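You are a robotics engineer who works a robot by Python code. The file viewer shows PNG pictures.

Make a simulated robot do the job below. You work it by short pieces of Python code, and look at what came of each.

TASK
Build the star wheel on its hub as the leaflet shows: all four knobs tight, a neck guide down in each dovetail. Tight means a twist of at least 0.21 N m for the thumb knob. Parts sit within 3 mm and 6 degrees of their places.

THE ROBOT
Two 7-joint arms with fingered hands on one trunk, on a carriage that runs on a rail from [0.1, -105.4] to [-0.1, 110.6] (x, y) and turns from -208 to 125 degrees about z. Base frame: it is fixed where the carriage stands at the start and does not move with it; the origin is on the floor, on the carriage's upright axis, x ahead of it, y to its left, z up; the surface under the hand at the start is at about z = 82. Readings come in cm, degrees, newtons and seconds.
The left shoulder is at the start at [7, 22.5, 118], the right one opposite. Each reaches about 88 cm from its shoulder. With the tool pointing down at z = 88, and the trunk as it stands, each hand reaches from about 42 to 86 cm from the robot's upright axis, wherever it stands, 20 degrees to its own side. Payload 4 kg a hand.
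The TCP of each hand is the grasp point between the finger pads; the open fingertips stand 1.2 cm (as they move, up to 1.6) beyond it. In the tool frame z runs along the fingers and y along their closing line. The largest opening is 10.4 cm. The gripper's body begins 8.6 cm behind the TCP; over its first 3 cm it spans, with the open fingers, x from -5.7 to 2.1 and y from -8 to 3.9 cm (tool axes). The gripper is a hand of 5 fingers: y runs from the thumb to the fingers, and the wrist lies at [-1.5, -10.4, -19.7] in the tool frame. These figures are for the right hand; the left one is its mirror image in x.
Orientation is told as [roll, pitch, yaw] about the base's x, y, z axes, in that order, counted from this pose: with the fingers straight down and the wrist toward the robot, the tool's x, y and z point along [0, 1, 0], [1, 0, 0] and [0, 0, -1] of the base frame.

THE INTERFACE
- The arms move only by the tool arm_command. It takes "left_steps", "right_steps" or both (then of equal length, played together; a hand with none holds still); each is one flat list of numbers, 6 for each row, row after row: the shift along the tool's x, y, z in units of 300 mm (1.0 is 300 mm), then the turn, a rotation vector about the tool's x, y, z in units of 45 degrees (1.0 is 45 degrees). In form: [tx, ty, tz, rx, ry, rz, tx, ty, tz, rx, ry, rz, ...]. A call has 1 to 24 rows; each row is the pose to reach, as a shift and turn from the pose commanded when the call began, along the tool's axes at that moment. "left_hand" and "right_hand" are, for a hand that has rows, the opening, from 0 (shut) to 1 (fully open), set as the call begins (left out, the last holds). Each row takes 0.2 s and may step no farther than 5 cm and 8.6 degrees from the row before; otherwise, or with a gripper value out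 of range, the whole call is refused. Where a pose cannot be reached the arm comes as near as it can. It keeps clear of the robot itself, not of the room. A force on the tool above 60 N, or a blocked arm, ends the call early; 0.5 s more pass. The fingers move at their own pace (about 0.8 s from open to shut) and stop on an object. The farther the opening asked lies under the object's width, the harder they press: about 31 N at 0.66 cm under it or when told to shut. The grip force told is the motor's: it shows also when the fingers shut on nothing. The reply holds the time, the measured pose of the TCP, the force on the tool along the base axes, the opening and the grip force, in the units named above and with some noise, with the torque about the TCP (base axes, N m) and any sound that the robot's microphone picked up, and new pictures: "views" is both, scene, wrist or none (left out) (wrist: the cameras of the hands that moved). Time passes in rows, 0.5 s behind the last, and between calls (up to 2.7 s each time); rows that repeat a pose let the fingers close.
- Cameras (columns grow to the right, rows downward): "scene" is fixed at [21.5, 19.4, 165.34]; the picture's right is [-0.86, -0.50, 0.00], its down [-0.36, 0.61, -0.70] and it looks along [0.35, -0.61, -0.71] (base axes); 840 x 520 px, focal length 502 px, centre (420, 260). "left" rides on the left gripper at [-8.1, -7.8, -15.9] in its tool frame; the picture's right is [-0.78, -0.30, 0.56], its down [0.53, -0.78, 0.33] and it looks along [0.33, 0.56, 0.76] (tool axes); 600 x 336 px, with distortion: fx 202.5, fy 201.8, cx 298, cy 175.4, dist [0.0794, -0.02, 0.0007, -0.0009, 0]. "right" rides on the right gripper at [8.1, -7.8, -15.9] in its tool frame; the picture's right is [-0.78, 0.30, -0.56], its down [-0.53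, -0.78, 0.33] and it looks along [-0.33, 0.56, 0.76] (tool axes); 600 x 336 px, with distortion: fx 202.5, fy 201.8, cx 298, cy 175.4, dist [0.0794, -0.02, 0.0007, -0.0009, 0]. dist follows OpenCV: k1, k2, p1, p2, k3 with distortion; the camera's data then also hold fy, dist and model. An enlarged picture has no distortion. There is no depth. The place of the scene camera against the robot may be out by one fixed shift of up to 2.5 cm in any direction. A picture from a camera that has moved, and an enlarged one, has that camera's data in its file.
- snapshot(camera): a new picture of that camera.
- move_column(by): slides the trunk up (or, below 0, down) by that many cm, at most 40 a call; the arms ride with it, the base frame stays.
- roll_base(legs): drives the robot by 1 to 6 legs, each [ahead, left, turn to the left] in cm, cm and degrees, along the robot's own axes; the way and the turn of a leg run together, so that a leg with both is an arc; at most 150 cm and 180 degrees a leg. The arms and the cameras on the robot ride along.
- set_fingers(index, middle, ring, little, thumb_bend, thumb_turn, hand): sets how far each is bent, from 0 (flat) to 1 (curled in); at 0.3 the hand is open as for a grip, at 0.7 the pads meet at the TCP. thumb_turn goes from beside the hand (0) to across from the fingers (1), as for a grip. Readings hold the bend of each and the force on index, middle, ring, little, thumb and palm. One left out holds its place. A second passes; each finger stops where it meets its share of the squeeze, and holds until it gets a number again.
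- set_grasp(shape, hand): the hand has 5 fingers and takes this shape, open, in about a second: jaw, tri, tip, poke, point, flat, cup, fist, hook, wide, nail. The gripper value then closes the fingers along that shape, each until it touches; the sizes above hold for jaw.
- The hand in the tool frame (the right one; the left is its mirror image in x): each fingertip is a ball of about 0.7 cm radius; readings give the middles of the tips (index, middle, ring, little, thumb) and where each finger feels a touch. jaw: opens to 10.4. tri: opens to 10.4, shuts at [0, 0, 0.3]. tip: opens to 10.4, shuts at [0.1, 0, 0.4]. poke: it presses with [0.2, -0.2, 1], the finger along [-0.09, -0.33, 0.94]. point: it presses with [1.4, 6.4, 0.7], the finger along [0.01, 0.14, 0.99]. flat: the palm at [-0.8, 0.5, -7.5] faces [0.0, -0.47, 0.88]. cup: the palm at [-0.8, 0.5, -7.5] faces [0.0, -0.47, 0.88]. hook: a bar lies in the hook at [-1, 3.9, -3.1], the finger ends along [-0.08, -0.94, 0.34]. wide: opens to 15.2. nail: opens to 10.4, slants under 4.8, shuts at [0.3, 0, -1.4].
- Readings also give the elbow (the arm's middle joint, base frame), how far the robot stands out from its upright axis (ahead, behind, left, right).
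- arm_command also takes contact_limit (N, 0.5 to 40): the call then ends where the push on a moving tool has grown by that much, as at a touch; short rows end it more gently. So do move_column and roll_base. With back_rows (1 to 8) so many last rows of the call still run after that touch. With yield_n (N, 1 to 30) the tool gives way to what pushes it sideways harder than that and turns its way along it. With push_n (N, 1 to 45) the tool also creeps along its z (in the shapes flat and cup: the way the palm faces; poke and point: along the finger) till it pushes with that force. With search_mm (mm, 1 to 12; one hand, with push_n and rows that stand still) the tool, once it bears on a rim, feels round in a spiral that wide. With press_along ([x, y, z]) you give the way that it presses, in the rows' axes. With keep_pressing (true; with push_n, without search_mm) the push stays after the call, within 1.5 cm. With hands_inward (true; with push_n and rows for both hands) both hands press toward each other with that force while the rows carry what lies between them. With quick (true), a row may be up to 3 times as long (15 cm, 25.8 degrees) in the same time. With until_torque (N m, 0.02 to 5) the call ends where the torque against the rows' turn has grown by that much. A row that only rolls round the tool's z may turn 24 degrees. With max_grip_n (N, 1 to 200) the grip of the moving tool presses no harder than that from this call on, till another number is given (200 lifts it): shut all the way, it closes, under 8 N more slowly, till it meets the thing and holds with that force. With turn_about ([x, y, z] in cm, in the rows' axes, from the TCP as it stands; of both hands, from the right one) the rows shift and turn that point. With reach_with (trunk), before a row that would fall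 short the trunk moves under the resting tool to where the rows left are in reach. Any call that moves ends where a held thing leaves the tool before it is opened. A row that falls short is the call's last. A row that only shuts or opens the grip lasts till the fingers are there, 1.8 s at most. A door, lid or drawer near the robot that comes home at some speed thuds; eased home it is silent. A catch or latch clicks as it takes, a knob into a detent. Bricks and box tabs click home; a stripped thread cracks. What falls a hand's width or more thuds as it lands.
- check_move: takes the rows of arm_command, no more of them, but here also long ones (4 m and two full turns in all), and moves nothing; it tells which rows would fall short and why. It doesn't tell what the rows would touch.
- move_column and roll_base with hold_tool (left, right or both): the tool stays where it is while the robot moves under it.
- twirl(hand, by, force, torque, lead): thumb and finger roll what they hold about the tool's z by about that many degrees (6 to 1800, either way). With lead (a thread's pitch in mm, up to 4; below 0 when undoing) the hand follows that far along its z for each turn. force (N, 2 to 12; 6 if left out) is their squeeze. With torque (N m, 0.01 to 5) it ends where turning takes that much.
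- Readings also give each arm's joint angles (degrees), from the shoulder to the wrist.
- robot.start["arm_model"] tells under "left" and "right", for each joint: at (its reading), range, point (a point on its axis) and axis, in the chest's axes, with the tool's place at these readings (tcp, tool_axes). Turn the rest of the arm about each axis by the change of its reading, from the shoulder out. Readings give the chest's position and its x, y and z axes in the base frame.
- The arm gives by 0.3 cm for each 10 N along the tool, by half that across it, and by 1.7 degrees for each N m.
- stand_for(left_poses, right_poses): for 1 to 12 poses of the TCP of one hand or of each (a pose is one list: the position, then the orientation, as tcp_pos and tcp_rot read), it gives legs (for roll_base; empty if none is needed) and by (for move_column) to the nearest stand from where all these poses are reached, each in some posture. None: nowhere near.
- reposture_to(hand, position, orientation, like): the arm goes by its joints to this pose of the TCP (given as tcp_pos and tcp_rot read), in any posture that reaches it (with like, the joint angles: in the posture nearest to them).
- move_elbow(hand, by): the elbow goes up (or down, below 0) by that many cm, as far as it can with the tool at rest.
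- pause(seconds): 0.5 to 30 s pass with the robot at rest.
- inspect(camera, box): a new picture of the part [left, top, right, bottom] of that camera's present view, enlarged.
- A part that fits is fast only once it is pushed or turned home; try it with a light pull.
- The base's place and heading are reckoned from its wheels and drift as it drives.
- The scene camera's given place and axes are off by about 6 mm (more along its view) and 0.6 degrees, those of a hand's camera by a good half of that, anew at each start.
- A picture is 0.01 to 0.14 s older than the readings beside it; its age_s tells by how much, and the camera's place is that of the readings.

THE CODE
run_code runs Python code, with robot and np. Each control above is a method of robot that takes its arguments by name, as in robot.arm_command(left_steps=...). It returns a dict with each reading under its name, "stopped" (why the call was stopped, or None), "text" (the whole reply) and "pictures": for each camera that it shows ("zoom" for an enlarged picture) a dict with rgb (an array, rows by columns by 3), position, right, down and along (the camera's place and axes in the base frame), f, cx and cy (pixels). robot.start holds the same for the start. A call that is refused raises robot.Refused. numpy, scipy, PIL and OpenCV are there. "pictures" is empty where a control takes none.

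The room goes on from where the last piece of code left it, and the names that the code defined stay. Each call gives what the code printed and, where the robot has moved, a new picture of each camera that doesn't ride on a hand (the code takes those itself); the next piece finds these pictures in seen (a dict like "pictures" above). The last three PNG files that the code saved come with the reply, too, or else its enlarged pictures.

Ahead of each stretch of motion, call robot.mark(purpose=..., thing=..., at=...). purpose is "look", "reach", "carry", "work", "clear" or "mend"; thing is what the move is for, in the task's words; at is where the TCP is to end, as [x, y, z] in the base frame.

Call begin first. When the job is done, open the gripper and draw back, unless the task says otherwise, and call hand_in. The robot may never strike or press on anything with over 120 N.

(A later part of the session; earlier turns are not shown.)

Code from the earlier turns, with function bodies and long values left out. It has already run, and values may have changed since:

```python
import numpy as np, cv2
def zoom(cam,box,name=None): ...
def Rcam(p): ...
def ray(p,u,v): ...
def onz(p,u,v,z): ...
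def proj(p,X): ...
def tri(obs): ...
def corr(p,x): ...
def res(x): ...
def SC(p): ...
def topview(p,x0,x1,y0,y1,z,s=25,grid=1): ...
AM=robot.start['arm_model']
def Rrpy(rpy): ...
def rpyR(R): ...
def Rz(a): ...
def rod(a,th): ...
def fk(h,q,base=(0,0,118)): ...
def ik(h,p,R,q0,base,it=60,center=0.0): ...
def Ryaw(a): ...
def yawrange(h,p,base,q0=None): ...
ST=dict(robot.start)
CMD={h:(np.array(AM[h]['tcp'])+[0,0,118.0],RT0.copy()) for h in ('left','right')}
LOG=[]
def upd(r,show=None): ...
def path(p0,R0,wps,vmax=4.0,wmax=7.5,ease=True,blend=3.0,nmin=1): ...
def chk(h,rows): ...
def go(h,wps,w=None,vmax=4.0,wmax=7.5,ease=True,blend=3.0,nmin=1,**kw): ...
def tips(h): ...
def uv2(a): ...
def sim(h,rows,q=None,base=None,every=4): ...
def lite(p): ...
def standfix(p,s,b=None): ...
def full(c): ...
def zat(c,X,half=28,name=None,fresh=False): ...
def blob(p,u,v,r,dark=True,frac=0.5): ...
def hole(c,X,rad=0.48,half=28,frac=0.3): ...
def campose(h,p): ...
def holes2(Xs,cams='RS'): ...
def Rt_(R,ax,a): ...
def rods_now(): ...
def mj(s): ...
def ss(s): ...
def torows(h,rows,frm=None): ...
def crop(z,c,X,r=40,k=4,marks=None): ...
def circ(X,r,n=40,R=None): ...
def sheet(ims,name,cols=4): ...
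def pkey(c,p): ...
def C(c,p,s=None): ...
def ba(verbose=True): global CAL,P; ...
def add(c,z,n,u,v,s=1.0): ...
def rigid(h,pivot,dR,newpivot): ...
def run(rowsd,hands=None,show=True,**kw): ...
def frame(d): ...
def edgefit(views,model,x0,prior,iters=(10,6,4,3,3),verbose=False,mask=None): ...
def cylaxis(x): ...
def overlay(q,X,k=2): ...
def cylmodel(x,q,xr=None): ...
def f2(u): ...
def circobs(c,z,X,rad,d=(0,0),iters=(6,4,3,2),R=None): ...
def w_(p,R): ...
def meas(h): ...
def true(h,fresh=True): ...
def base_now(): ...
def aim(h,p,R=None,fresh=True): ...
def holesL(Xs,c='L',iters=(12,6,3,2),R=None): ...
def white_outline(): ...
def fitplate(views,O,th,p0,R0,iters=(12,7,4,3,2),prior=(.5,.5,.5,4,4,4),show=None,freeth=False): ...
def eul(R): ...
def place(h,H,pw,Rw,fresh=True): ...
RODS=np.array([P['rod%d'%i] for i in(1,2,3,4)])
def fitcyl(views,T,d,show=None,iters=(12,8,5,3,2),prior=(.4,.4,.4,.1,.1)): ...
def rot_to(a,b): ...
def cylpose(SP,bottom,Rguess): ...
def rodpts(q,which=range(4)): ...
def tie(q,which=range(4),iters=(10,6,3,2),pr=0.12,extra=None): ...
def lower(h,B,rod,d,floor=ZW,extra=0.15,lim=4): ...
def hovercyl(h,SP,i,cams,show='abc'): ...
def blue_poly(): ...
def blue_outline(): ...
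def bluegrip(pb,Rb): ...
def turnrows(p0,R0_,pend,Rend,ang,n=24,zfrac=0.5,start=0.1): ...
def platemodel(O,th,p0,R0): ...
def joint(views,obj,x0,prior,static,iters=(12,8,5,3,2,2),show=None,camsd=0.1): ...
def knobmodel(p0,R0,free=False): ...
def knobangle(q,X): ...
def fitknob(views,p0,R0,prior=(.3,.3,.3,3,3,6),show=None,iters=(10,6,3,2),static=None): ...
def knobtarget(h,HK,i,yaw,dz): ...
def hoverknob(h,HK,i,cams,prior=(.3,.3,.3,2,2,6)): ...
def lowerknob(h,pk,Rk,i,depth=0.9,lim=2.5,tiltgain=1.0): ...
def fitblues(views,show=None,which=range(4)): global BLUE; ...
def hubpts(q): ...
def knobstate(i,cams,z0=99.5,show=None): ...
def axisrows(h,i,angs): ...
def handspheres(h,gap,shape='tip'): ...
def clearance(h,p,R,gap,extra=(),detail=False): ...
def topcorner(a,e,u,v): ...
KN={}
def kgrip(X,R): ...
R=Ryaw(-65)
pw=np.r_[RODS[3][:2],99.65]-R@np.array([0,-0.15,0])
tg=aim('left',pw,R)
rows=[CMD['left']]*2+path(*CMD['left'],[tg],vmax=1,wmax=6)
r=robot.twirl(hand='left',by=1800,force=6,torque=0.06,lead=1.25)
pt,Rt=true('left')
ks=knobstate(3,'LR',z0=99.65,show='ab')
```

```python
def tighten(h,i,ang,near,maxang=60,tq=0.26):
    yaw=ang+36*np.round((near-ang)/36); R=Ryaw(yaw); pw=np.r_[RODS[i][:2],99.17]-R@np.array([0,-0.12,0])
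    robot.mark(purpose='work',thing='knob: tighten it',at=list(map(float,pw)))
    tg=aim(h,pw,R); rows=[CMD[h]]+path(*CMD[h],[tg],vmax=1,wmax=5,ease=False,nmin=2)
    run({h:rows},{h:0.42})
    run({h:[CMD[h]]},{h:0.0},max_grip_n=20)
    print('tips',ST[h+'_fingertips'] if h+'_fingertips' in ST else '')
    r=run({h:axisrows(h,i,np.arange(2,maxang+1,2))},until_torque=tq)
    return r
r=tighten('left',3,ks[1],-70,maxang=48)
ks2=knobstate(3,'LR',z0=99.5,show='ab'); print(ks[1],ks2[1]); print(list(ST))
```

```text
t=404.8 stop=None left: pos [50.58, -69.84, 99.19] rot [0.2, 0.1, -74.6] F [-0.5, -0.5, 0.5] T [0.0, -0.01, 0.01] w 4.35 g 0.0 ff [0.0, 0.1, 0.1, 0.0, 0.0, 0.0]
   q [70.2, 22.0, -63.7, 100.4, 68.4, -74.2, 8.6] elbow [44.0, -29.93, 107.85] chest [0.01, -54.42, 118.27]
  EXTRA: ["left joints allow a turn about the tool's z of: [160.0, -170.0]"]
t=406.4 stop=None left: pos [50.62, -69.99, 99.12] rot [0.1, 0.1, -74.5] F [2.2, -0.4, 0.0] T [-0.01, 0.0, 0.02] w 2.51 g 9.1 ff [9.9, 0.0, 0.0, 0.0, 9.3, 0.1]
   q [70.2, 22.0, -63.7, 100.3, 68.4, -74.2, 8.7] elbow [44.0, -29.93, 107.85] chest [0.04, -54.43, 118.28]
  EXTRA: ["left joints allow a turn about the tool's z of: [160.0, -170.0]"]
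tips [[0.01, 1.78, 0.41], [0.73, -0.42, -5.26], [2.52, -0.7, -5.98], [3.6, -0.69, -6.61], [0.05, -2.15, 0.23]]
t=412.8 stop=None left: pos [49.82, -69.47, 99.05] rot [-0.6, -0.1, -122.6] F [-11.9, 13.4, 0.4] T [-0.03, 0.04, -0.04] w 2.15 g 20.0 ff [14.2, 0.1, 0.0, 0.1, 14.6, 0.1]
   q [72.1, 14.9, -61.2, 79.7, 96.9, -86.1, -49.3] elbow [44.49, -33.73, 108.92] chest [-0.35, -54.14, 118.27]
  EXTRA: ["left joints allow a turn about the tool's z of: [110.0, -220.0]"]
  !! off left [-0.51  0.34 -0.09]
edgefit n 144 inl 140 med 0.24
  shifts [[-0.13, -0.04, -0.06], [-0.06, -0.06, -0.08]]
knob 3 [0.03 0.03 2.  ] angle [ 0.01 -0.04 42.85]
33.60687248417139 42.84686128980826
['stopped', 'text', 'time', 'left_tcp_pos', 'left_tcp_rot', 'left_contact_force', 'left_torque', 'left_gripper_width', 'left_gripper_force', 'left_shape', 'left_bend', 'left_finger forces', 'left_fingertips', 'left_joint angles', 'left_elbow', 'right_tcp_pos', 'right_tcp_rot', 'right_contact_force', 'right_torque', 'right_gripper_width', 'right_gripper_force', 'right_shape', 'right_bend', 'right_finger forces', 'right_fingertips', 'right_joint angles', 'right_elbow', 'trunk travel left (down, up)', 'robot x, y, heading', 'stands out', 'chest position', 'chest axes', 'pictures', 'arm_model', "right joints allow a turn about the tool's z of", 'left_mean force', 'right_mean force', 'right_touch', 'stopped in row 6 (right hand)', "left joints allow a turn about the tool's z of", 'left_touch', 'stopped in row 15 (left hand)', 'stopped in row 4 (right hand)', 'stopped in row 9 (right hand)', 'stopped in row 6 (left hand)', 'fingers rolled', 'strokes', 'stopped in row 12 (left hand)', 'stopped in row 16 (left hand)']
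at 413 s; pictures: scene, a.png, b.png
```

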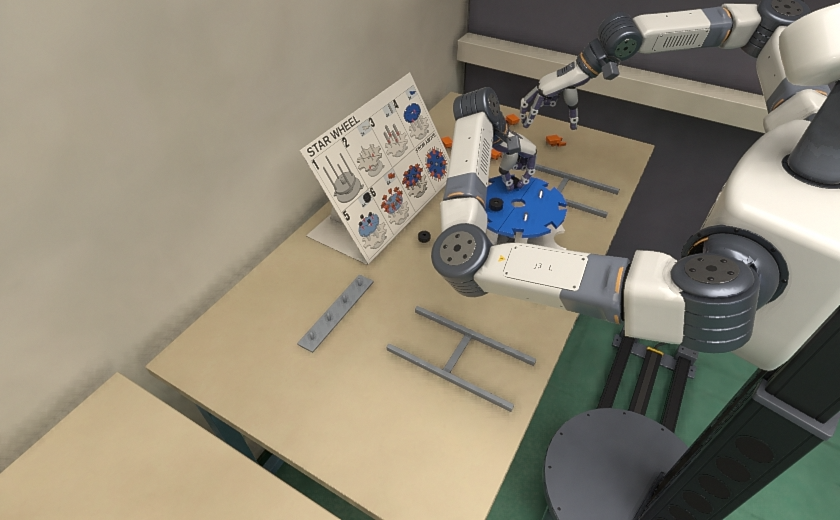

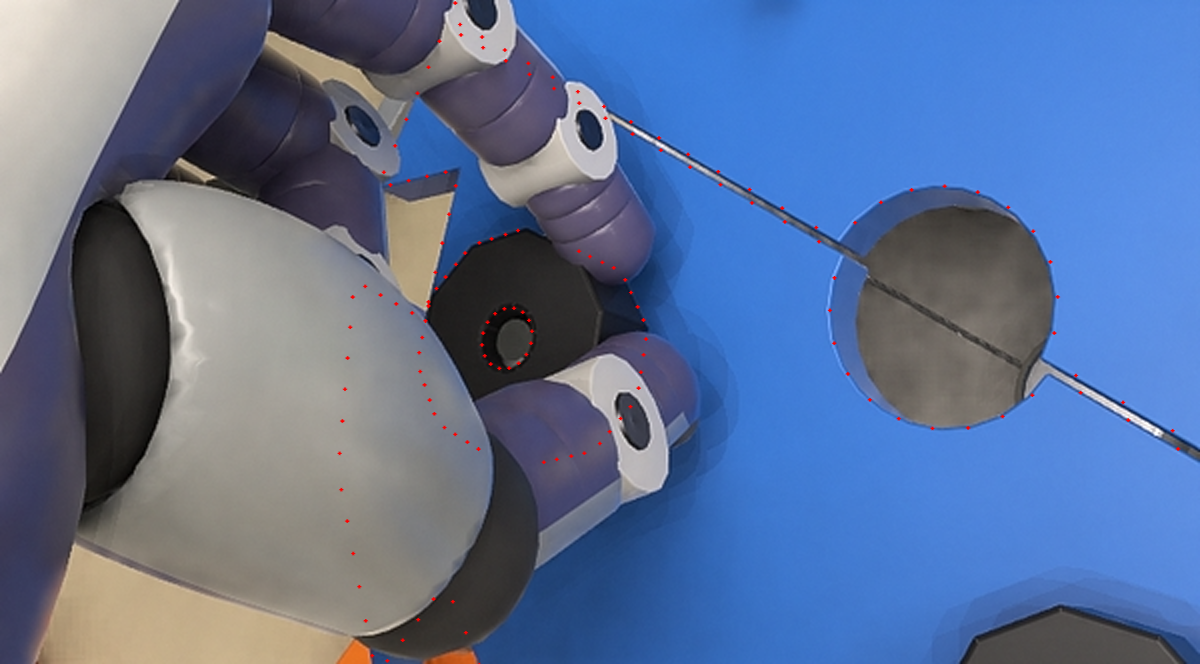

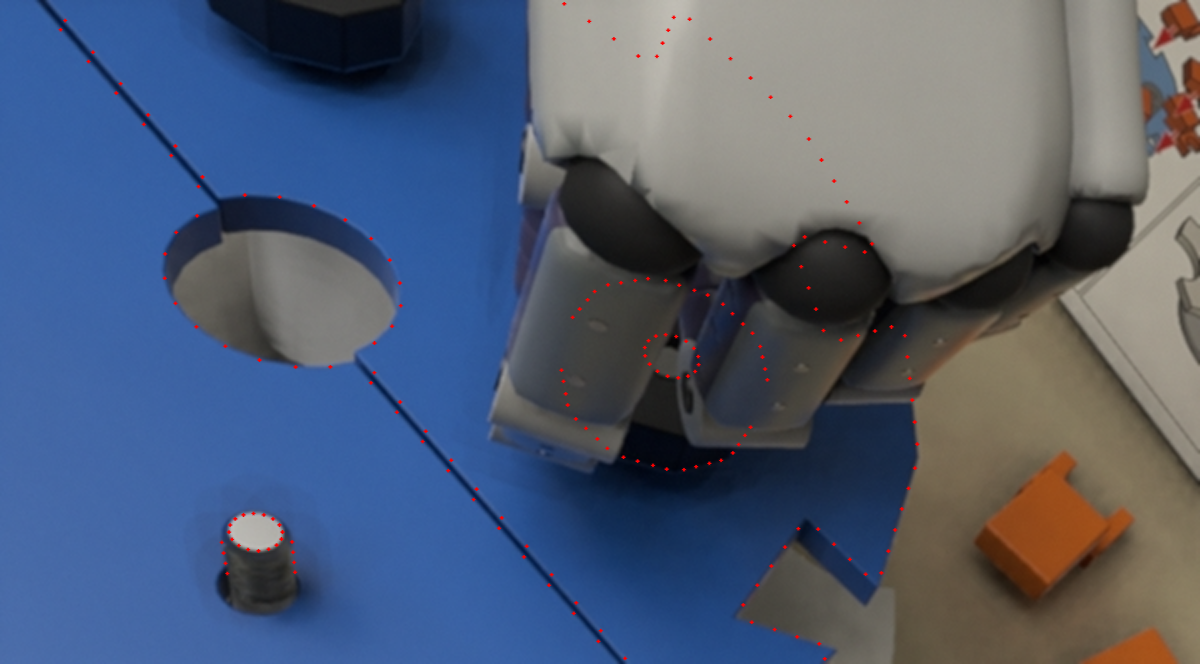

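```python
for l in LOG[-16:]:
    print(l['time'],l['left_tcp_pos'],l['left_tcp_rot'][2],'w',l['left_gripper_width'],'g',l['left_gripper_force'],'F',l['left_contact_force'],'T',l['left_torque'],'idx',l['left_fingertips'][0],'th',l['left_fingertips'][4],l['left_finger forces'][0],l['left_finger forces'][4],l['left_bend'])
print(LOG[-1]['text'])
pt,Rt=true('left'); print('rod in tool',(np.r_[RODS[3][:2],99.0]-pt)@Rt)
```

```text
318.2 [48.46, -62.22, 101.92] -101.3 w 0.01 g 11.0 F [0.2, -0.2, -0.2] T [0.0, 0.0, 0.03] idx [-0.21, 0.42, 0.36] th [-0.55, -0.43, 0.39] 0.1 0.0 [0.7, 1.0, 1.0, 1.0, 0.7, 1.0]
320.6 [50.45, -60.93, 101.61] -49.9 w 5.04 g 0.0 F [0.6, -0.4, -0.3] T [0.0, 0.02, -0.02] idx [0.0, 3.26, 0.39] th [0.0, -3.29, 0.34] 0.0 0.0 [0.5, 0.93, 0.95, 0.96, 0.5, 1.0]
321.8 [50.61, -61.18, 98.92] -55.1 w 5.04 g 0.2 F [0.5, 1.1, -0.5] T [-0.01, -0.01, 0.01] idx [0.0, 3.26, 0.39] th [0.0, -3.29, 0.34] 0.0 0.1 [0.5, 0.93, 0.95, 0.96, 0.5, 1.0]
323.8 [50.59, -61.12, 98.89] -55.1 w 2.54 g 10.8 F [-1.0, 1.0, 0.2] T [0.0, 0.02, -0.03] idx [0.04, 1.76, 0.38] th [-0.02, -2.31, 0.28] 9.3 10.1 [0.61, 0.97, 0.98, 1.0, 0.59, 1.0]
328.0 [50.36, -61.01, 98.98] -76.4 w 2.37 g 19.8 F [-1.8, -0.2, 0.3] T [-0.02, -0.03, 0.26] idx [0.04, 1.76, 0.38] th [-0.19, -2.06, 0.32] 19.2 20.0 [0.62, 1.0, 1.0, 1.0, 0.59, 1.0]
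329.5 [50.37, -61.01, 99.0] -76.9 w 4.63 g 0.0 F [-0.6, 0.3, 0.4] T [-0.01, -0.03, -0.02] idx [0.07, 3.06, 0.41] th [0.04, -3.11, 0.37] 0.0 0.0 [0.52, 0.93, 0.95, 0.97, 0.52, 1.0]
332.4 [60.62, -64.86, 86.0] -79.5 w 4.63 g 0.0 F [-0.4, -0.1, 0.0] T [-0.06, 0.02, -0.02] idx [0.07, 3.06, 0.41] th [0.04, -3.11, 0.37] 0.1 0.1 [0.52, 0.93, 0.95, 0.96, 0.52, 1.0]
333.7 [59.54, -64.83, 83.84] -79.0 w 4.63 g 0.0 F [-0.4, 0.3, -0.1] T [-0.01, 0.01, 0.01] idx [0.07, 3.06, 0.41] th [0.04, -3.11, 0.37] 0.0 0.0 [0.52, 0.93, 0.95, 0.96, 0.52, 1.0]
335.1 [59.57, -64.8, 83.84] -79.0 w 2.88 g 10.0 F [0.5, 0.6, -0.1] T [-0.06, 0.01, 0.0] idx [-0.11, 2.03, 0.41] th [-0.02, -2.11, 0.27] 7.6 7.7 [0.6, 0.95, 0.97, 0.98, 0.59, 1.0]
338.1 [50.65, -69.53, 102.1] -78.9 w 2.75 g 10.1 F [0.3, 0.7, -0.4] T [-0.02, 0.03, -0.03] idx [0.0, 1.94, 0.36] th [-0.02, -2.11, 0.27] 8.4 8.3 [0.6, 1.0, 1.0, 1.0, 0.6, 1.0]
341.8 [50.57, -69.75, 99.85] -78.9 w 2.72 g 10.3 F [1.3, 1.4, -1.5] T [-0.03, 0.01, 0.01] idx [-0.02, 1.9, 0.42] th [0.06, -2.25, 0.3] 8.2 9.2 [0.6, 1.0, 1.0, 1.0, 0.59, 1.0]
345.0 [50.53, -69.96, 99.5] -65.1 w 4.81 g 0.0 F [-0.4, -0.1, 0.7] T [0.01, 0.01, -0.02] idx [0.04, 3.08, 0.43] th [-0.04, -3.25, 0.3] 0.1 0.0 [0.52, 0.93, 0.95, 0.96, 0.51, 1.0]
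403.4 [50.45, -69.84, 99.12] -65.1 w 2.66 g 0.0 F [-0.3, -1.3, -0.7] T [-0.01, -0.01, 0.01] idx [-1.12, 1.99, 0.41] th [1.15, -2.28, 0.34] 0.0 0.1 [0.6, 0.96, 0.97, 0.98, 0.65, 1.0]
404.8 [50.58, -69.84, 99.19] -74.6 w 4.35 g 0.0 F [-0.5, -0.5, 0.5] T [0.0, -0.01, 0.01] idx [-0.04, 2.91, 0.43] th [-0.04, -2.98, 0.29] 0.0 0.0 [0.53, 0.93, 0.95, 0.96, 0.53, 1.0]
406.4 [50.62, -69.99, 99.12] -74.5 w 2.51 g 9.1 F [2.2, -0.4, 0.0] T [-0.01, 0.0, 0.02] idx [0.01, 1.78, 0.41] th [0.05, -2.15, 0.23] 9.9 9.3 [0.61, 0.96, 0.98, 0.99, 0.58, 1.0]
412.8 [49.82, -69.47, 99.05] -122.6 w 2.15 g 20.0 F [-11.9, 13.4, 0.4] T [-0.03, 0.04, -0.04] idx [-0.98, 0.81, 0.2] th [-0.68, -1.48, 0.13] 14.2 14.6 [0.71, 1.0, 1.0, 1.0, 0.61, 0.98]
time: 412.8
left_tcp_pos: [49.82, -69.47, 99.05]
left_tcp_rot: [-0.6, -0.1, -122.6]
left_contact_force: [-11.9, 13.4, 0.4]
left_torque: [-0.03, 0.04, -0.04]
left_gripper_width: 2.15
left_gripper_force: 20.0
left_shape: tip
left_bend: [0.71, 1.0, 1.0, 1.0, 0.61, 0.98]
left_finger forces: [14.2, 0.1, 0.0, 0.1, 14.6, 0.1]
left_fingertips: [[-0.98, 0.81, 0.2], [0.84, -0.27, -5.86], [2.5, -0.49, -6.4], [3.57, -0.61, -7.02], [-0.68, -1.48, 0.13]]
left_touch: [[-0.71, 0.66, 0.2], -, -, -, [-0.37, -1.12, 0.15]]
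left_joint angles: [72.1, 14.9, -61.2, 79.7, 96.9, -86.1, -49.3]
left_elbow: [44.49, -33.73, 108.92]
right_tcp_pos: [48.89, -85.29, 105.95]
right_tcp_rot: [-0.2, -0.3, 20.1]
right_contact_force: [0.5, 0.7, 0.8]
right_torque: [0.01, 0.01, 0.0]
right_gripper_width: 9.53
right_gripper_force: 0.1
right_shape: tri
right_bend: [0.34, 0.33, 0.95, 0.96, 0.35, 0.98]
right_finger forces: [0.1, 0.1, 0.0, 0.0, 0.0, 0.0]
right_fingertips: [[0.85, 5.04, 0.57], [-0.85, 5.49, 0.44], [-2.56, -0.62, -5.52], [-3.62, -0.85, -6.26], [0.03, -5.5, 0.33]]
right_joint angles: [116.2, 58.1, -109.3, 111.7, 89.7, -53.1, 23.3]
right_elbow: [13.28, -108.98, 126.11]
left joints allow a turn about the tool's z of: [110.0, -220.0]
trunk travel left (down, up): [-67.6, 26.4]
robot x, y, heading: [-0.37, -53.89, -12.5]
stands out: [62.9, 52.9, 185.2, 74.1]
chest position: [-0.35, -54.14, 118.27]
chest axes: [[0.9763, -0.2162, 0.0023], [0.2162, 0.9763, -0.0017], [-0.0019, 0.0022, 1.0]]
rod in tool [ 0.86 -0.16  0.19]
at 413 s; pictures: none, as the robot has not moved
```

```python
def pinchknob(h,i,ang,near,grip=28,lead=5,w=0.44,purpose='work'):
    yaw=ang+36*np.round((near-ang)/36)+lead; R=Ryaw(yaw); pw=np.r_[RODS[i][:2],99.15]-R@np.array([-0.03,-0.12,0])
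    robot.mark(purpose=purpose,thing='knob: tighten it',at=list(map(float,pw)))
    return pw,R
pw,R=pinchknob('left',3,ks2[1],-101,purpose='mend')
# commanded pose still sits on the rod's axis; the measured one is pushed off by the squeeze
tg=(pw+np.array([0.12,0.03,-0.03]),R)
rows=[CMD['left']]*2+path(*CMD['left'],[tg],vmax=1,wmax=7,ease=True)
r=run({'left':rows},{'left':0.44})
pt,Rt=true('left'); print('true',pt,rpyR(Rt),'rod in tool',(np.r_[RODS[3][:2],99.0]-pt)@Rt)
ks3=knobstate(3,'LR',z0=99.5,show='ab')
```

```text
t=416.1 stop=None left: pos [50.59, -70.08, 99.16] rot [0.1, 0.0, -96.5] F [0.0, -0.9, 0.3] T [0.02, -0.01, -0.02] w 4.79 g 0.1 ff [0.0, 0.2, 0.0, 0.0, 0.1, 0.1]
   q [70.7, 19.7, -61.9, 91.2, 83.6, -75.8, -19.7] elbow [44.23, -31.02, 108.54] chest [0.01, -54.3, 118.11]
  EXTRA: ["left joints allow a turn about the tool's z of: [140.0, -200.0]"]
true [ 50.5  -70.2   99.16] [ -0.01  -0.03 -96.49] rod in tool [-0.11 -0.39  0.16]
edgefit n 198 inl 194 med 0.26
  shifts [[-0.07, -0.12, -0.22], [0.07, 0.02, -0.05]]
knob 3 [0.01 0.03 2.  ] angle [ 0.27  0.31 37.42]
at 416 s; pictures: scene, a.png, b.png
```

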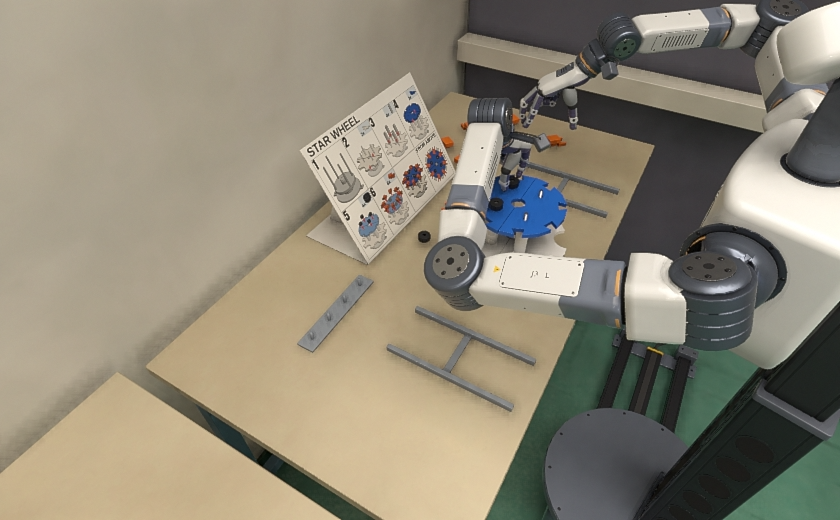

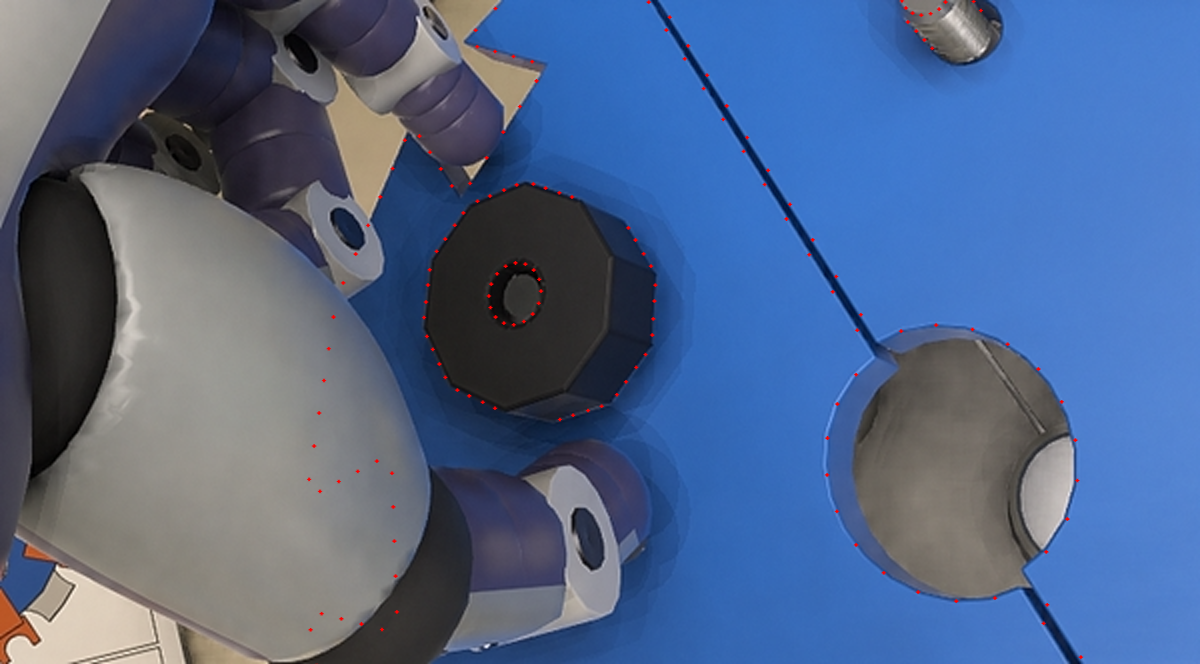

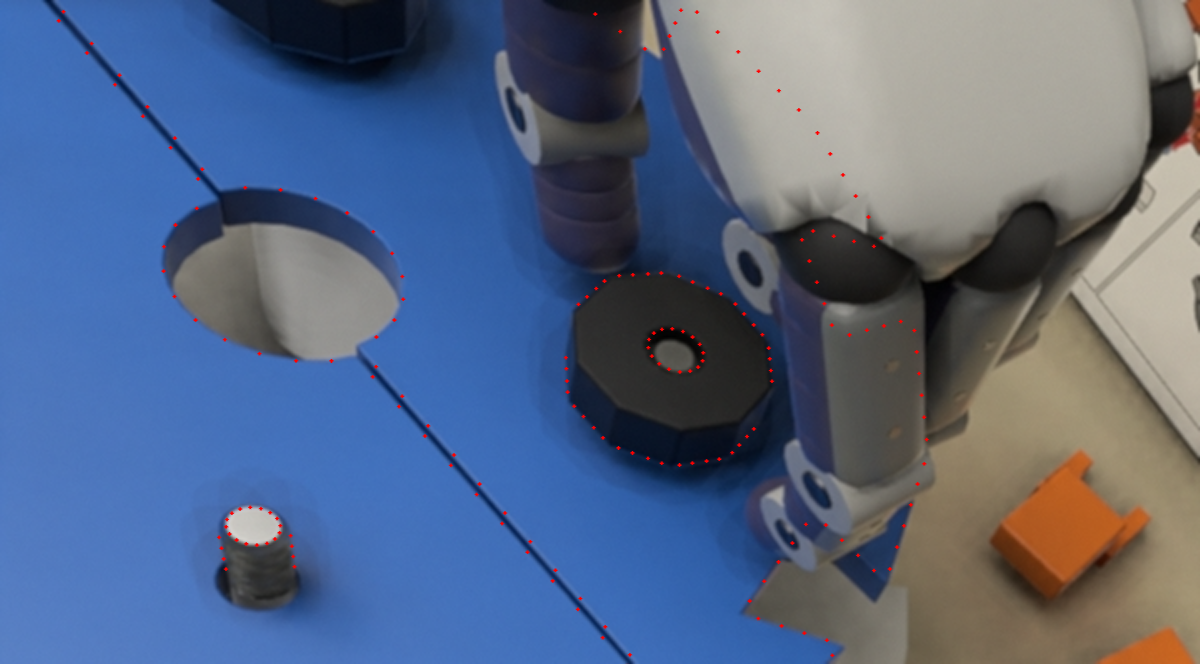

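```python
robot.mark(purpose='work',thing='knob: tighten it',at=[50.45,-69.9,99.1])
p0,R0_=CMD['left']; tg=(p0+[-0.11,0.15,-0.05],Rz(-5)@R0_)
r=run({'left':[tg]*6},{'left':0.0},max_grip_n=28)
print(ST['left_fingertips'][0],ST['left_fingertips'][4],ST['left_touch'])
```

```text
t=417.8 stop=None left: pos [50.64, -69.83, 99.17] rot [0.0, 0.0, -101.3] F [1.5, 2.1, 1.3] T [0.01, -0.01, 0.1] w 2.73 g 28.2 ff [23.3, 0.0, 0.0, 0.0, 24.6, 0.1]
   q [70.7, 19.2, -61.4, 89.4, 86.4, -77.2, -25.7] elbow [44.53, -30.96, 107.86] chest [0.05, -54.27, 118.11]
  EXTRA: ["left joints allow a turn about the tool's z of: [130.0, -200.0]"]
[-0.05, 1.88, 0.29] [-0.1, -2.06, 0.32] [[-0.15, 1.51, 0.36], None, None, None, [-0.07, -1.64, 0.28]]
at 418 s; pictures: scene
```

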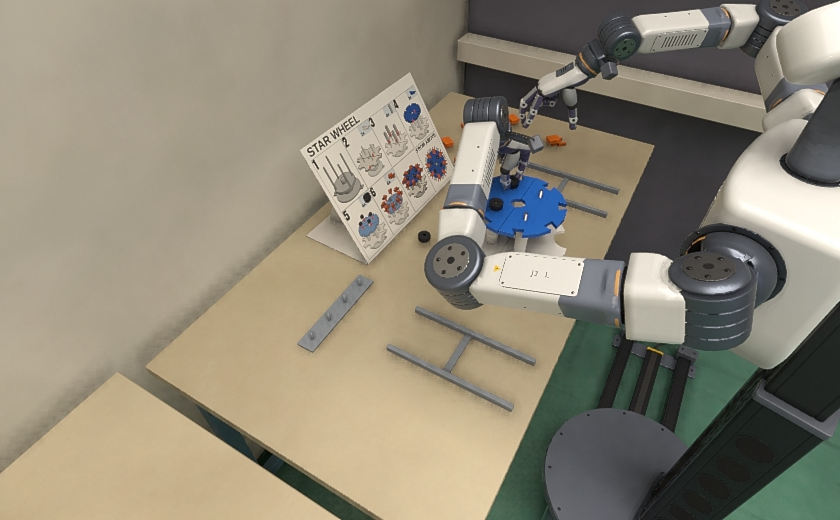

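```python
def twist(h,angs,tq):
    p0,R0_=CMD[h]; ft=np.array(ST[h+'_fingertips']); c=p0+R0_@np.r_[(ft[0,:2]+ft[4,:2])/2,0]
    rows=[(c+Rz(-a)@(p0-c),Rz(-a)@R0_) for a in angs]
    r=run({h:rows},until_torque=tq)
    print(ST[h+'_fingertips'][0],ST[h+'_fingertips'][4],ST.get(h+'_touch')); return r
r=twist('left',np.arange(1.5,18.1,1.5),0.17)
ks4=knobstate(3,'LR',z0=99.5,show='ab')
```

```text
t=420.6 stop=None left: pos [50.7, -69.96, 99.14] rot [0.4, -0.2, -118.9] F [6.4, -1.4, 1.5] T [-0.03, 0.02, 0.18] w 2.37 g 27.6 ff [25.7, 0.0, 0.0, 0.0, 24.5, 0.0]
   q [71.6, 15.2, -60.3, 80.7, 94.5, -84.4, -46.3] elbow [44.49, -33.59, 108.61] chest [0.08, -54.33, 118.22]
  EXTRA: ["left joints allow a turn about the tool's z of: [120.0, -220.0]"]
[-0.01, 1.76, 0.3] [0.05, -2.02, 0.18] [[-0.13, 1.51, 0.32], None, None, None, [-0.1, -1.61, 0.19]]
edgefit n 168 inl 165 med 0.23
  shifts [[-0.17, -0.05, -0.18], [-0.09, -0.11, -0.03]]
knob 3 [0.03 0.03 1.98] angle [ 0.11  0.13 28.62]
at 421 s; pictures: scene, a.png, b.png
```

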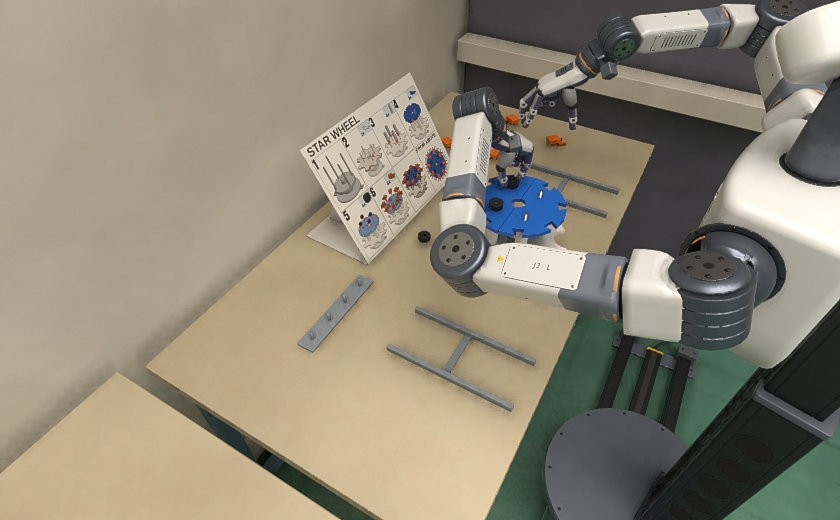

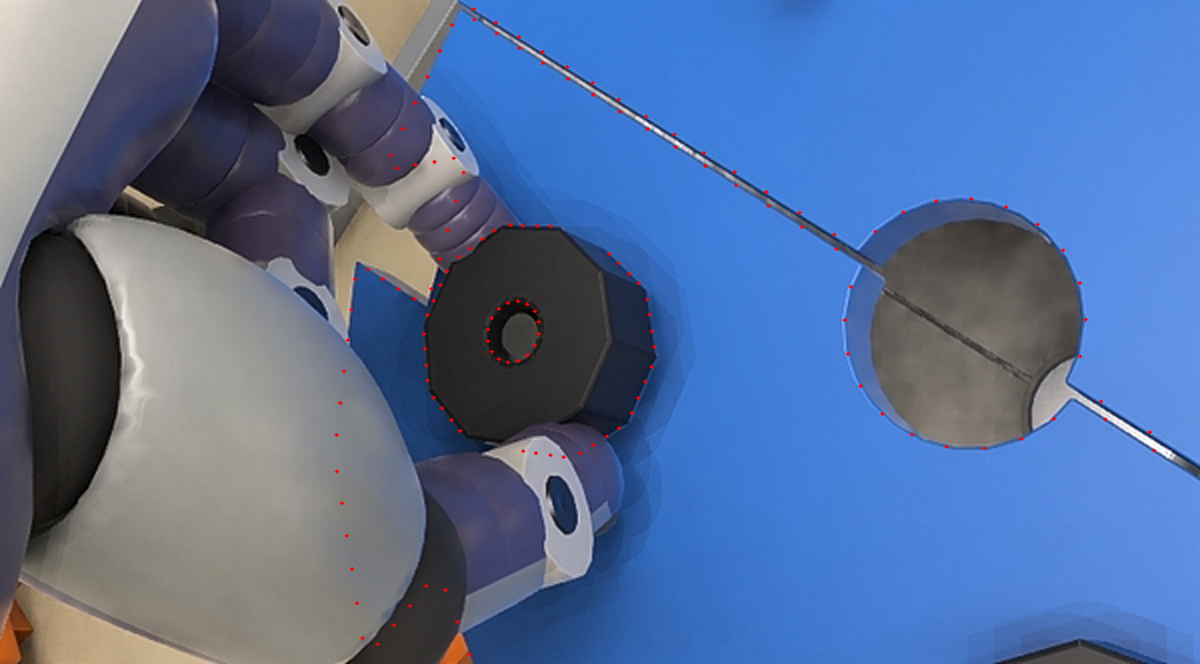

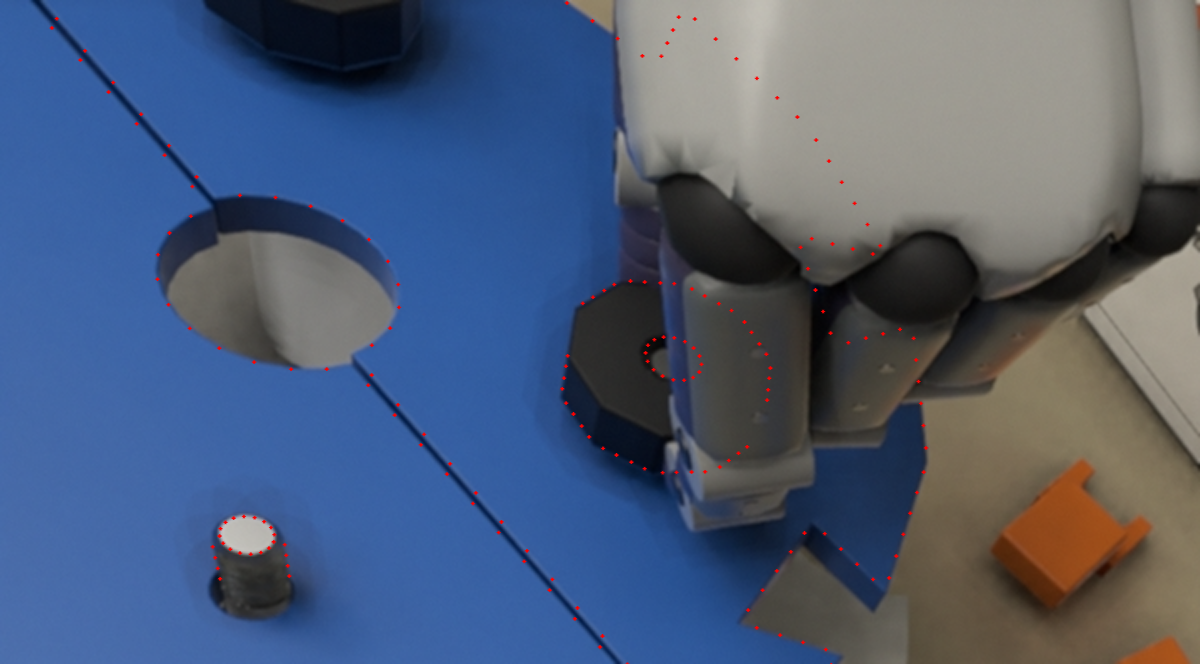

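```python
r=twist('left',np.arange(1.5,18.1,1.5),0.09)
ks5=knobstate(3,'LR',z0=99.5,show='ab')
```

```text
t=425.6 stop=stopped in row 12 (left hand): the torque grew by the amount asked; the commanded pose is now the measured one left: pos [50.71, -70.12, 99.14] rot [0.5, -0.2, -135.0] F [2.3, -2.0, -0.8] T [-0.05, 0.02, 0.16] w 2.37 g 28.3 ff [24.3, 0.0, 0.1, 0.0, 22.2, 0.1]
   q [74.1, 10.8, -61.4, 71.6, 100.3, -92.2, -63.6] elbow [44.92, -36.56, 109.92] chest [0.03, -54.34, 118.19]
  EXTRA: ["left joints allow a turn about the tool's z of: [100.0, -230.0]", 'stopped in row 12 (left hand): the torque grew by the amount asked; the commanded pose is now the measured one']
[-0.01, 1.76, 0.3] [0.08, -1.88, 0.18] [[-0.13, 1.5, 0.32], None, None, None, [-0.06, -1.46, 0.18]]
edgefit n 163 inl 161 med 0.2
  shifts [[0.03, -0.07, -0.09], [-0.09, -0.12, -0.02]]
knob 3 [0.01 0.03 1.96] angle [ 0.08  0.03 14.65]
at 426 s; pictures: scene, a.png, b.png
```

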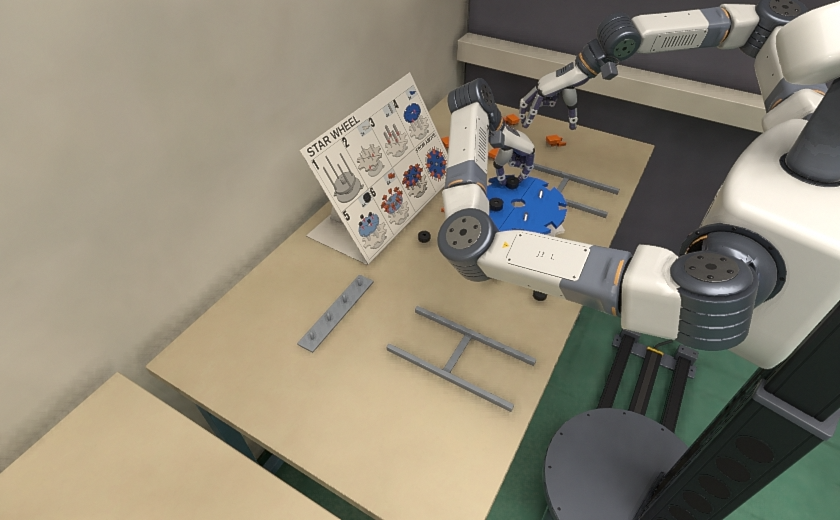

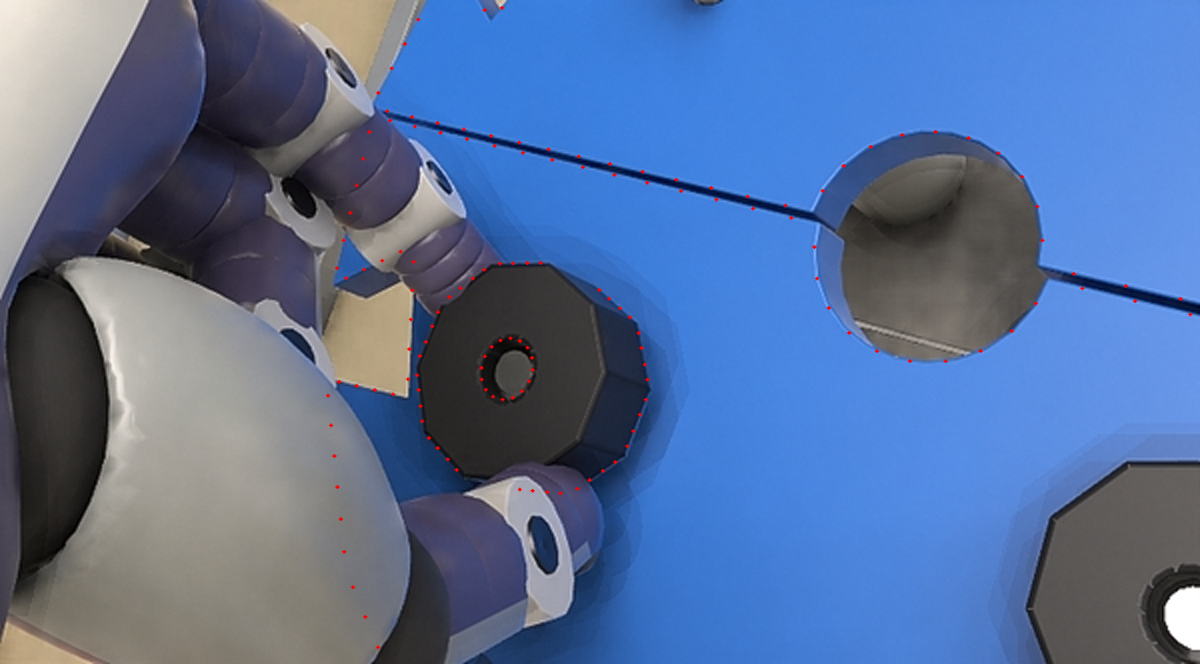

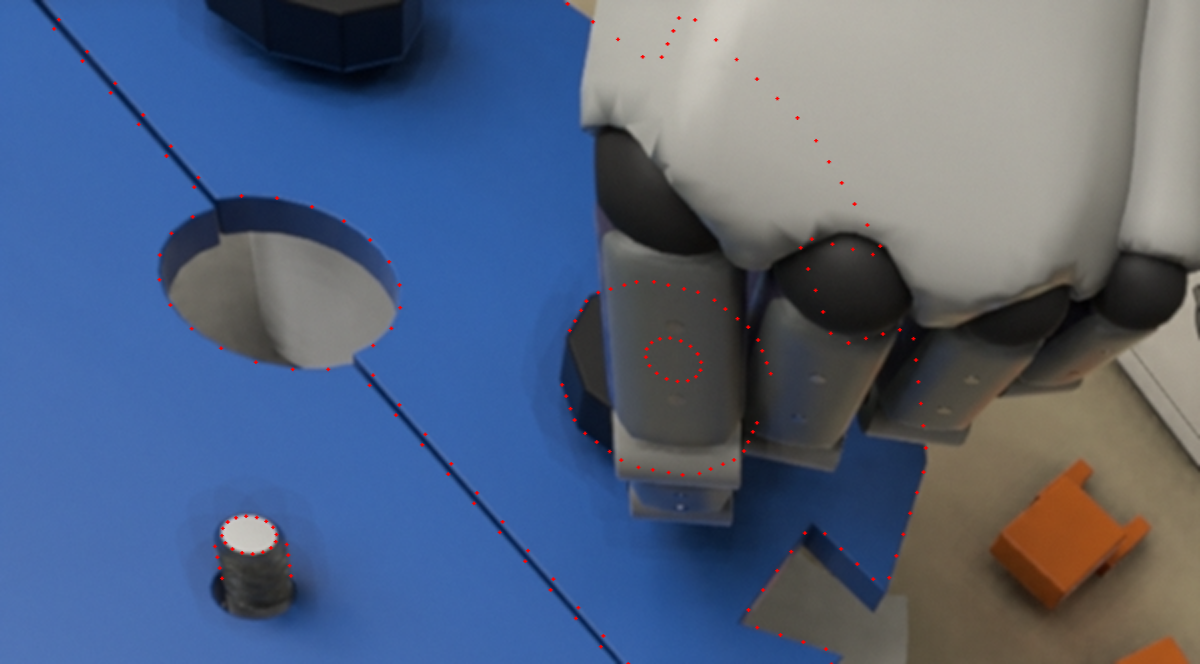

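```python
print(AM['left']['lim'])
r=twist('left',np.arange(2,24.1,2),0.16)
ks6=knobstate(3,'LR',z0=99.5,show='ab')
```

```text
[[ -66.  170.]
 [ -23.  147.]
 [-147.  147.]
 [   2.  144.]
 [-164.  164.]
 [-115.  115.]
 [-172.  172.]]
t=429.7 stop=stopped in row 10 (left hand): the torque grew by the amount asked; the commanded pose is now the measured one left: pos [50.8, -70.42, 99.24] rot [0.8, -0.5, -152.0] F [1.9, -2.4, 0.4] T [-0.04, 0.0, 0.26] w 2.37 g 28.0 ff [25.1, 0.1, 0.0, 0.0, 23.3, 0.0]
   q [78.5, 6.0, -66.3, 61.5, 106.6, -99.5, -81.5] elbow [44.88, -39.49, 112.21] chest [0.08, -54.31, 117.98]
  EXTRA: ["left joints allow a turn about the tool's z of: [80.0, -250.0]", 'stopped in row 10 (left hand): the torque grew by the amount asked; the commanded pose is now the measured one']
[-0.01, 1.76, 0.3] [-0.08, -1.84, 0.27] [[-0.18, 1.48, 0.29], None, None, None, [-0.1, -1.41, 0.28]]
edgefit n 154 inl 146 med 0.36
  shifts [[-0.14, 0.09, -0.1], [-0.1, -0.13, -0.01]]
knob 3 [0.05 0.07 2.06] angle [ 0.08 -0.02 18.69]
at 430 s; pictures: scene, a.png, b.png
```

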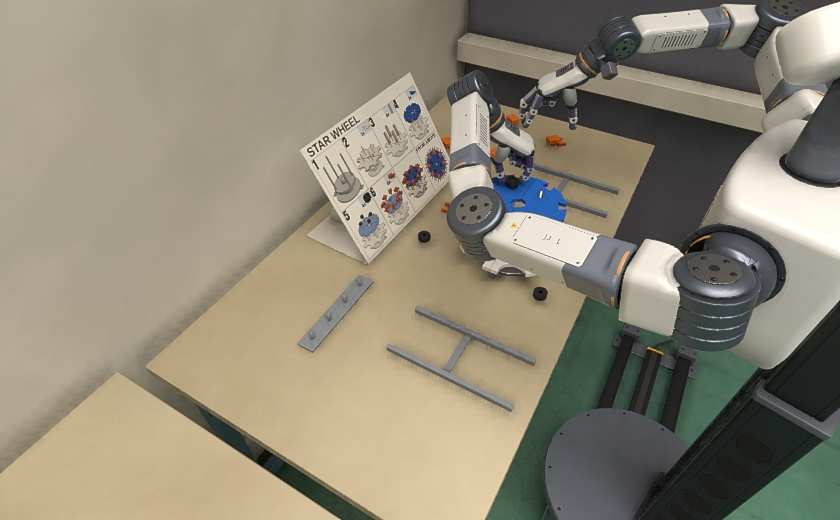

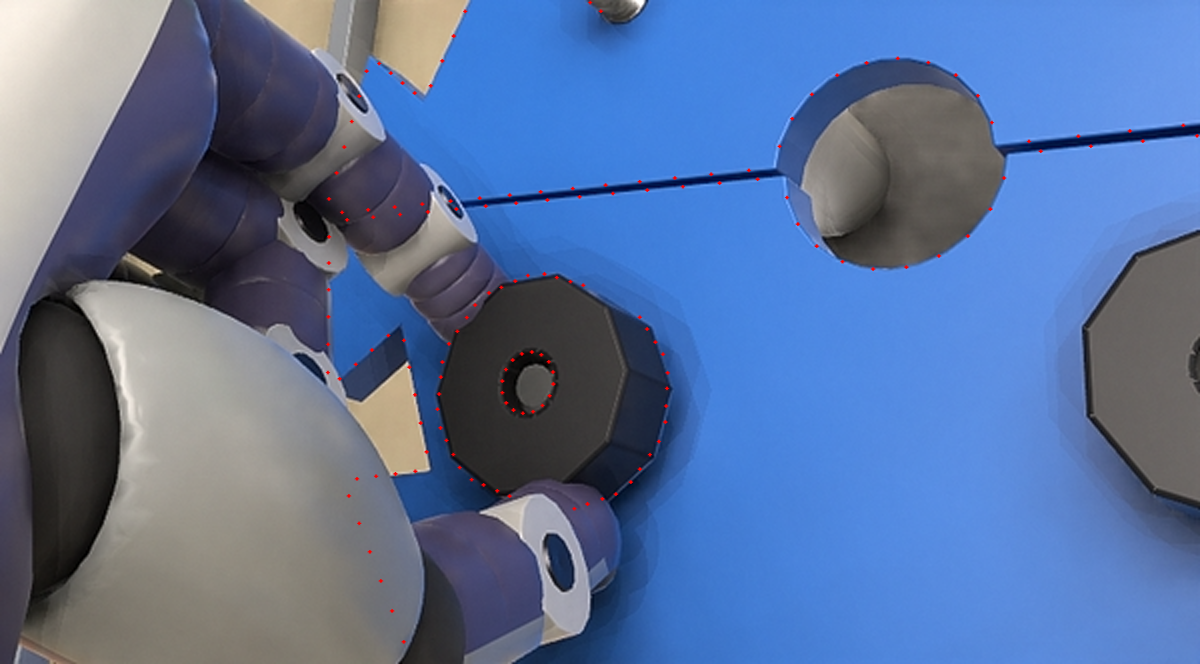

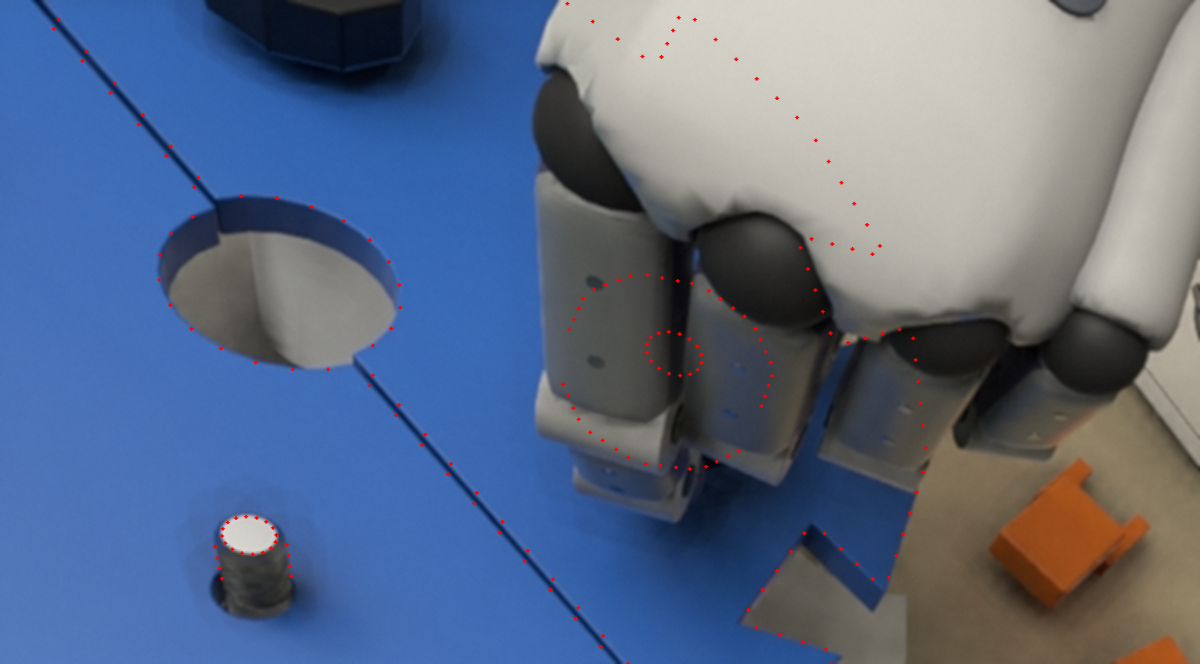

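```python
XB=KN['kB'][0]; RB=Ryaw(-94); pB=kgrip(XB,RB); print(pB)
p0,R0_=CMD['left']
wps=[(p0+[0,0,3.2],R0_),(np.array([60.,-64.5,102.5]),Ryaw(-118)),(pB+[0,0,12],Ryaw(-98)),(pB+[0,0,2.6],RB)]
rowsB=[CMD['left']]*2+path(p0,R0_,wps,vmax=3.5,wmax=7.5,blend=2.0)
for p,R in rowsB: print(p.round(1),rpyR(R).round(),clearance('left',p,R,4.6,detail=True))
print(chk('left',rowsB)); sim('left',rowsB)
```

```text
[ 66.95 -59.22  83.72]
[ 50.8 -70.4  99.2] [   1.   -0. -152.] {'white': 10.0, 'blue': 0.6, 'knobs': 0.8, 'table': 16.1, 'leaf': 24.3}
[ 50.8 -70.4  99.2] [   1.   -0. -152.] {'white': 10.0, 'blue': 0.6, 'knobs': 0.8, 'table': 16.1, 'leaf': 24.3}
[ 50.8 -70.4 100.5] [   1.   -0. -152.] {'white': 11.3, 'blue': 1.9, 'knobs': 0.9, 'table': 17.3, 'leaf': 24.9}
[ 51.4 -70.  102.2] [   1.   -0. -150.] {'white': 13.0, 'blue': 3.6, 'knobs': 1.8, 'table': 19.1, 'leaf': 25.4}
[ 53.1 -68.9 102.5] [   1.   -0. -143.] {'white': 13.2, 'blue': 3.8, 'knobs': 1.9, 'table': 19.3, 'leaf': 24.6}
[ 54.9 -67.7 102.5] [   0.   -0. -137.] {'white': 13.2, 'blue': 3.8, 'knobs': 2.0, 'table': 19.3, 'leaf': 23.4}
[ 56.7 -66.6 102.5] [   0.   -0. -130.] {'white': 13.2, 'blue': 3.8, 'knobs': 3.2, 'table': 19.3, 'leaf': 22.1}
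[ 58.6 -65.4 102.5] [   0.   -0. -123.] {'white': 13.2, 'blue': 3.8, 'knobs': 5.1, 'table': 19.3, 'leaf': 20.9}
[ 60.4 -64.1 101.9] [   0.    0. -117.] {'white': 12.7, 'blue': 3.6, 'knobs': 7.0, 'table': 18.7, 'leaf': 19.3}
[ 62.4 -62.7 100.2] [   0.    0. -111.] {'white': 11.1, 'blue': 3.7, 'knobs': 9.0, 'table': 17.0, 'leaf': 17.0}
[ 64.4 -61.2  98.2] [   0.    0. -105.] {'white': 9.8, 'blue': 5.2, 'knobs': 10.8, 'table': 15.0, 'leaf': 14.4}
[ 66.2 -59.8  96.2] [   0.    0. -100.] {'white': 9.3, 'blue': 7.2, 'knobs': 12.4, 'table': 13.0, 'leaf': 11.8}
[ 67.  -59.2  93.5] [  0.   0. -97.] {'white': 8.2, 'blue': 7.8, 'knobs': 12.5, 'table': 10.3, 'leaf': 9.8}
[ 67.  -59.2  90.4] [  0.   0. -96.] {'white': 6.9, 'blue': 7.4, 'knobs': 12.1, 'table': 7.2, 'leaf': 8.2}
[ 67.  -59.2  87.6] [  0.   0. -95.] {'white': 6.3, 'blue': 7.3, 'knobs': 10.6, 'table': 4.4, 'leaf': 6.8}
[ 67.  -59.2  86.3] [  0.   0. -94.] {'white': 6.2, 'blue': 7.4, 'knobs': 10.1, 'table': 3.1, 'leaf': 6.2}
every row is in reach
left fingertips at the last pose, as now bent (base frame): [[66.9, -60.9, 86.0], [67.9, -58.8, 92.2], [69.5, -58.9, 92.9], [70.7, -58.8, 93.5], [67.1, -57.2, 86.1]]
0 [ 50.76 -70.4   99.24] [   1.   -0. -152.] e0.00 [ 79.   6. -67.  61. 108. -99. -82.] elb [ 45. -39. 112.]
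4 [ 53.1  -68.91 102.46] [   1.   -0. -143.] e0.00 [ 82.   9. -67.  61. 110. -97. -76.] elb [ 45. -38. 114.]
8 [ 60.45 -64.14 101.91] [   0.    0. -117.] e0.01 [ 81.  17. -63.  61. 103. -89. -61.] elb [ 45. -33. 114.]
12 [ 66.95 -59.22  93.54] [  0.   0. -97.] e0.01 [ 72.  22. -59.  56.  94. -79. -57.] elb [ 44. -30. 109.]
15 [ 66.95 -59.22  86.32] [  0.   0. -94.] e0.01 [ 65.  20. -57.  54.  88. -73. -59.] elb [ 43. -30. 105.]
at 430 s; pictures: scene
```

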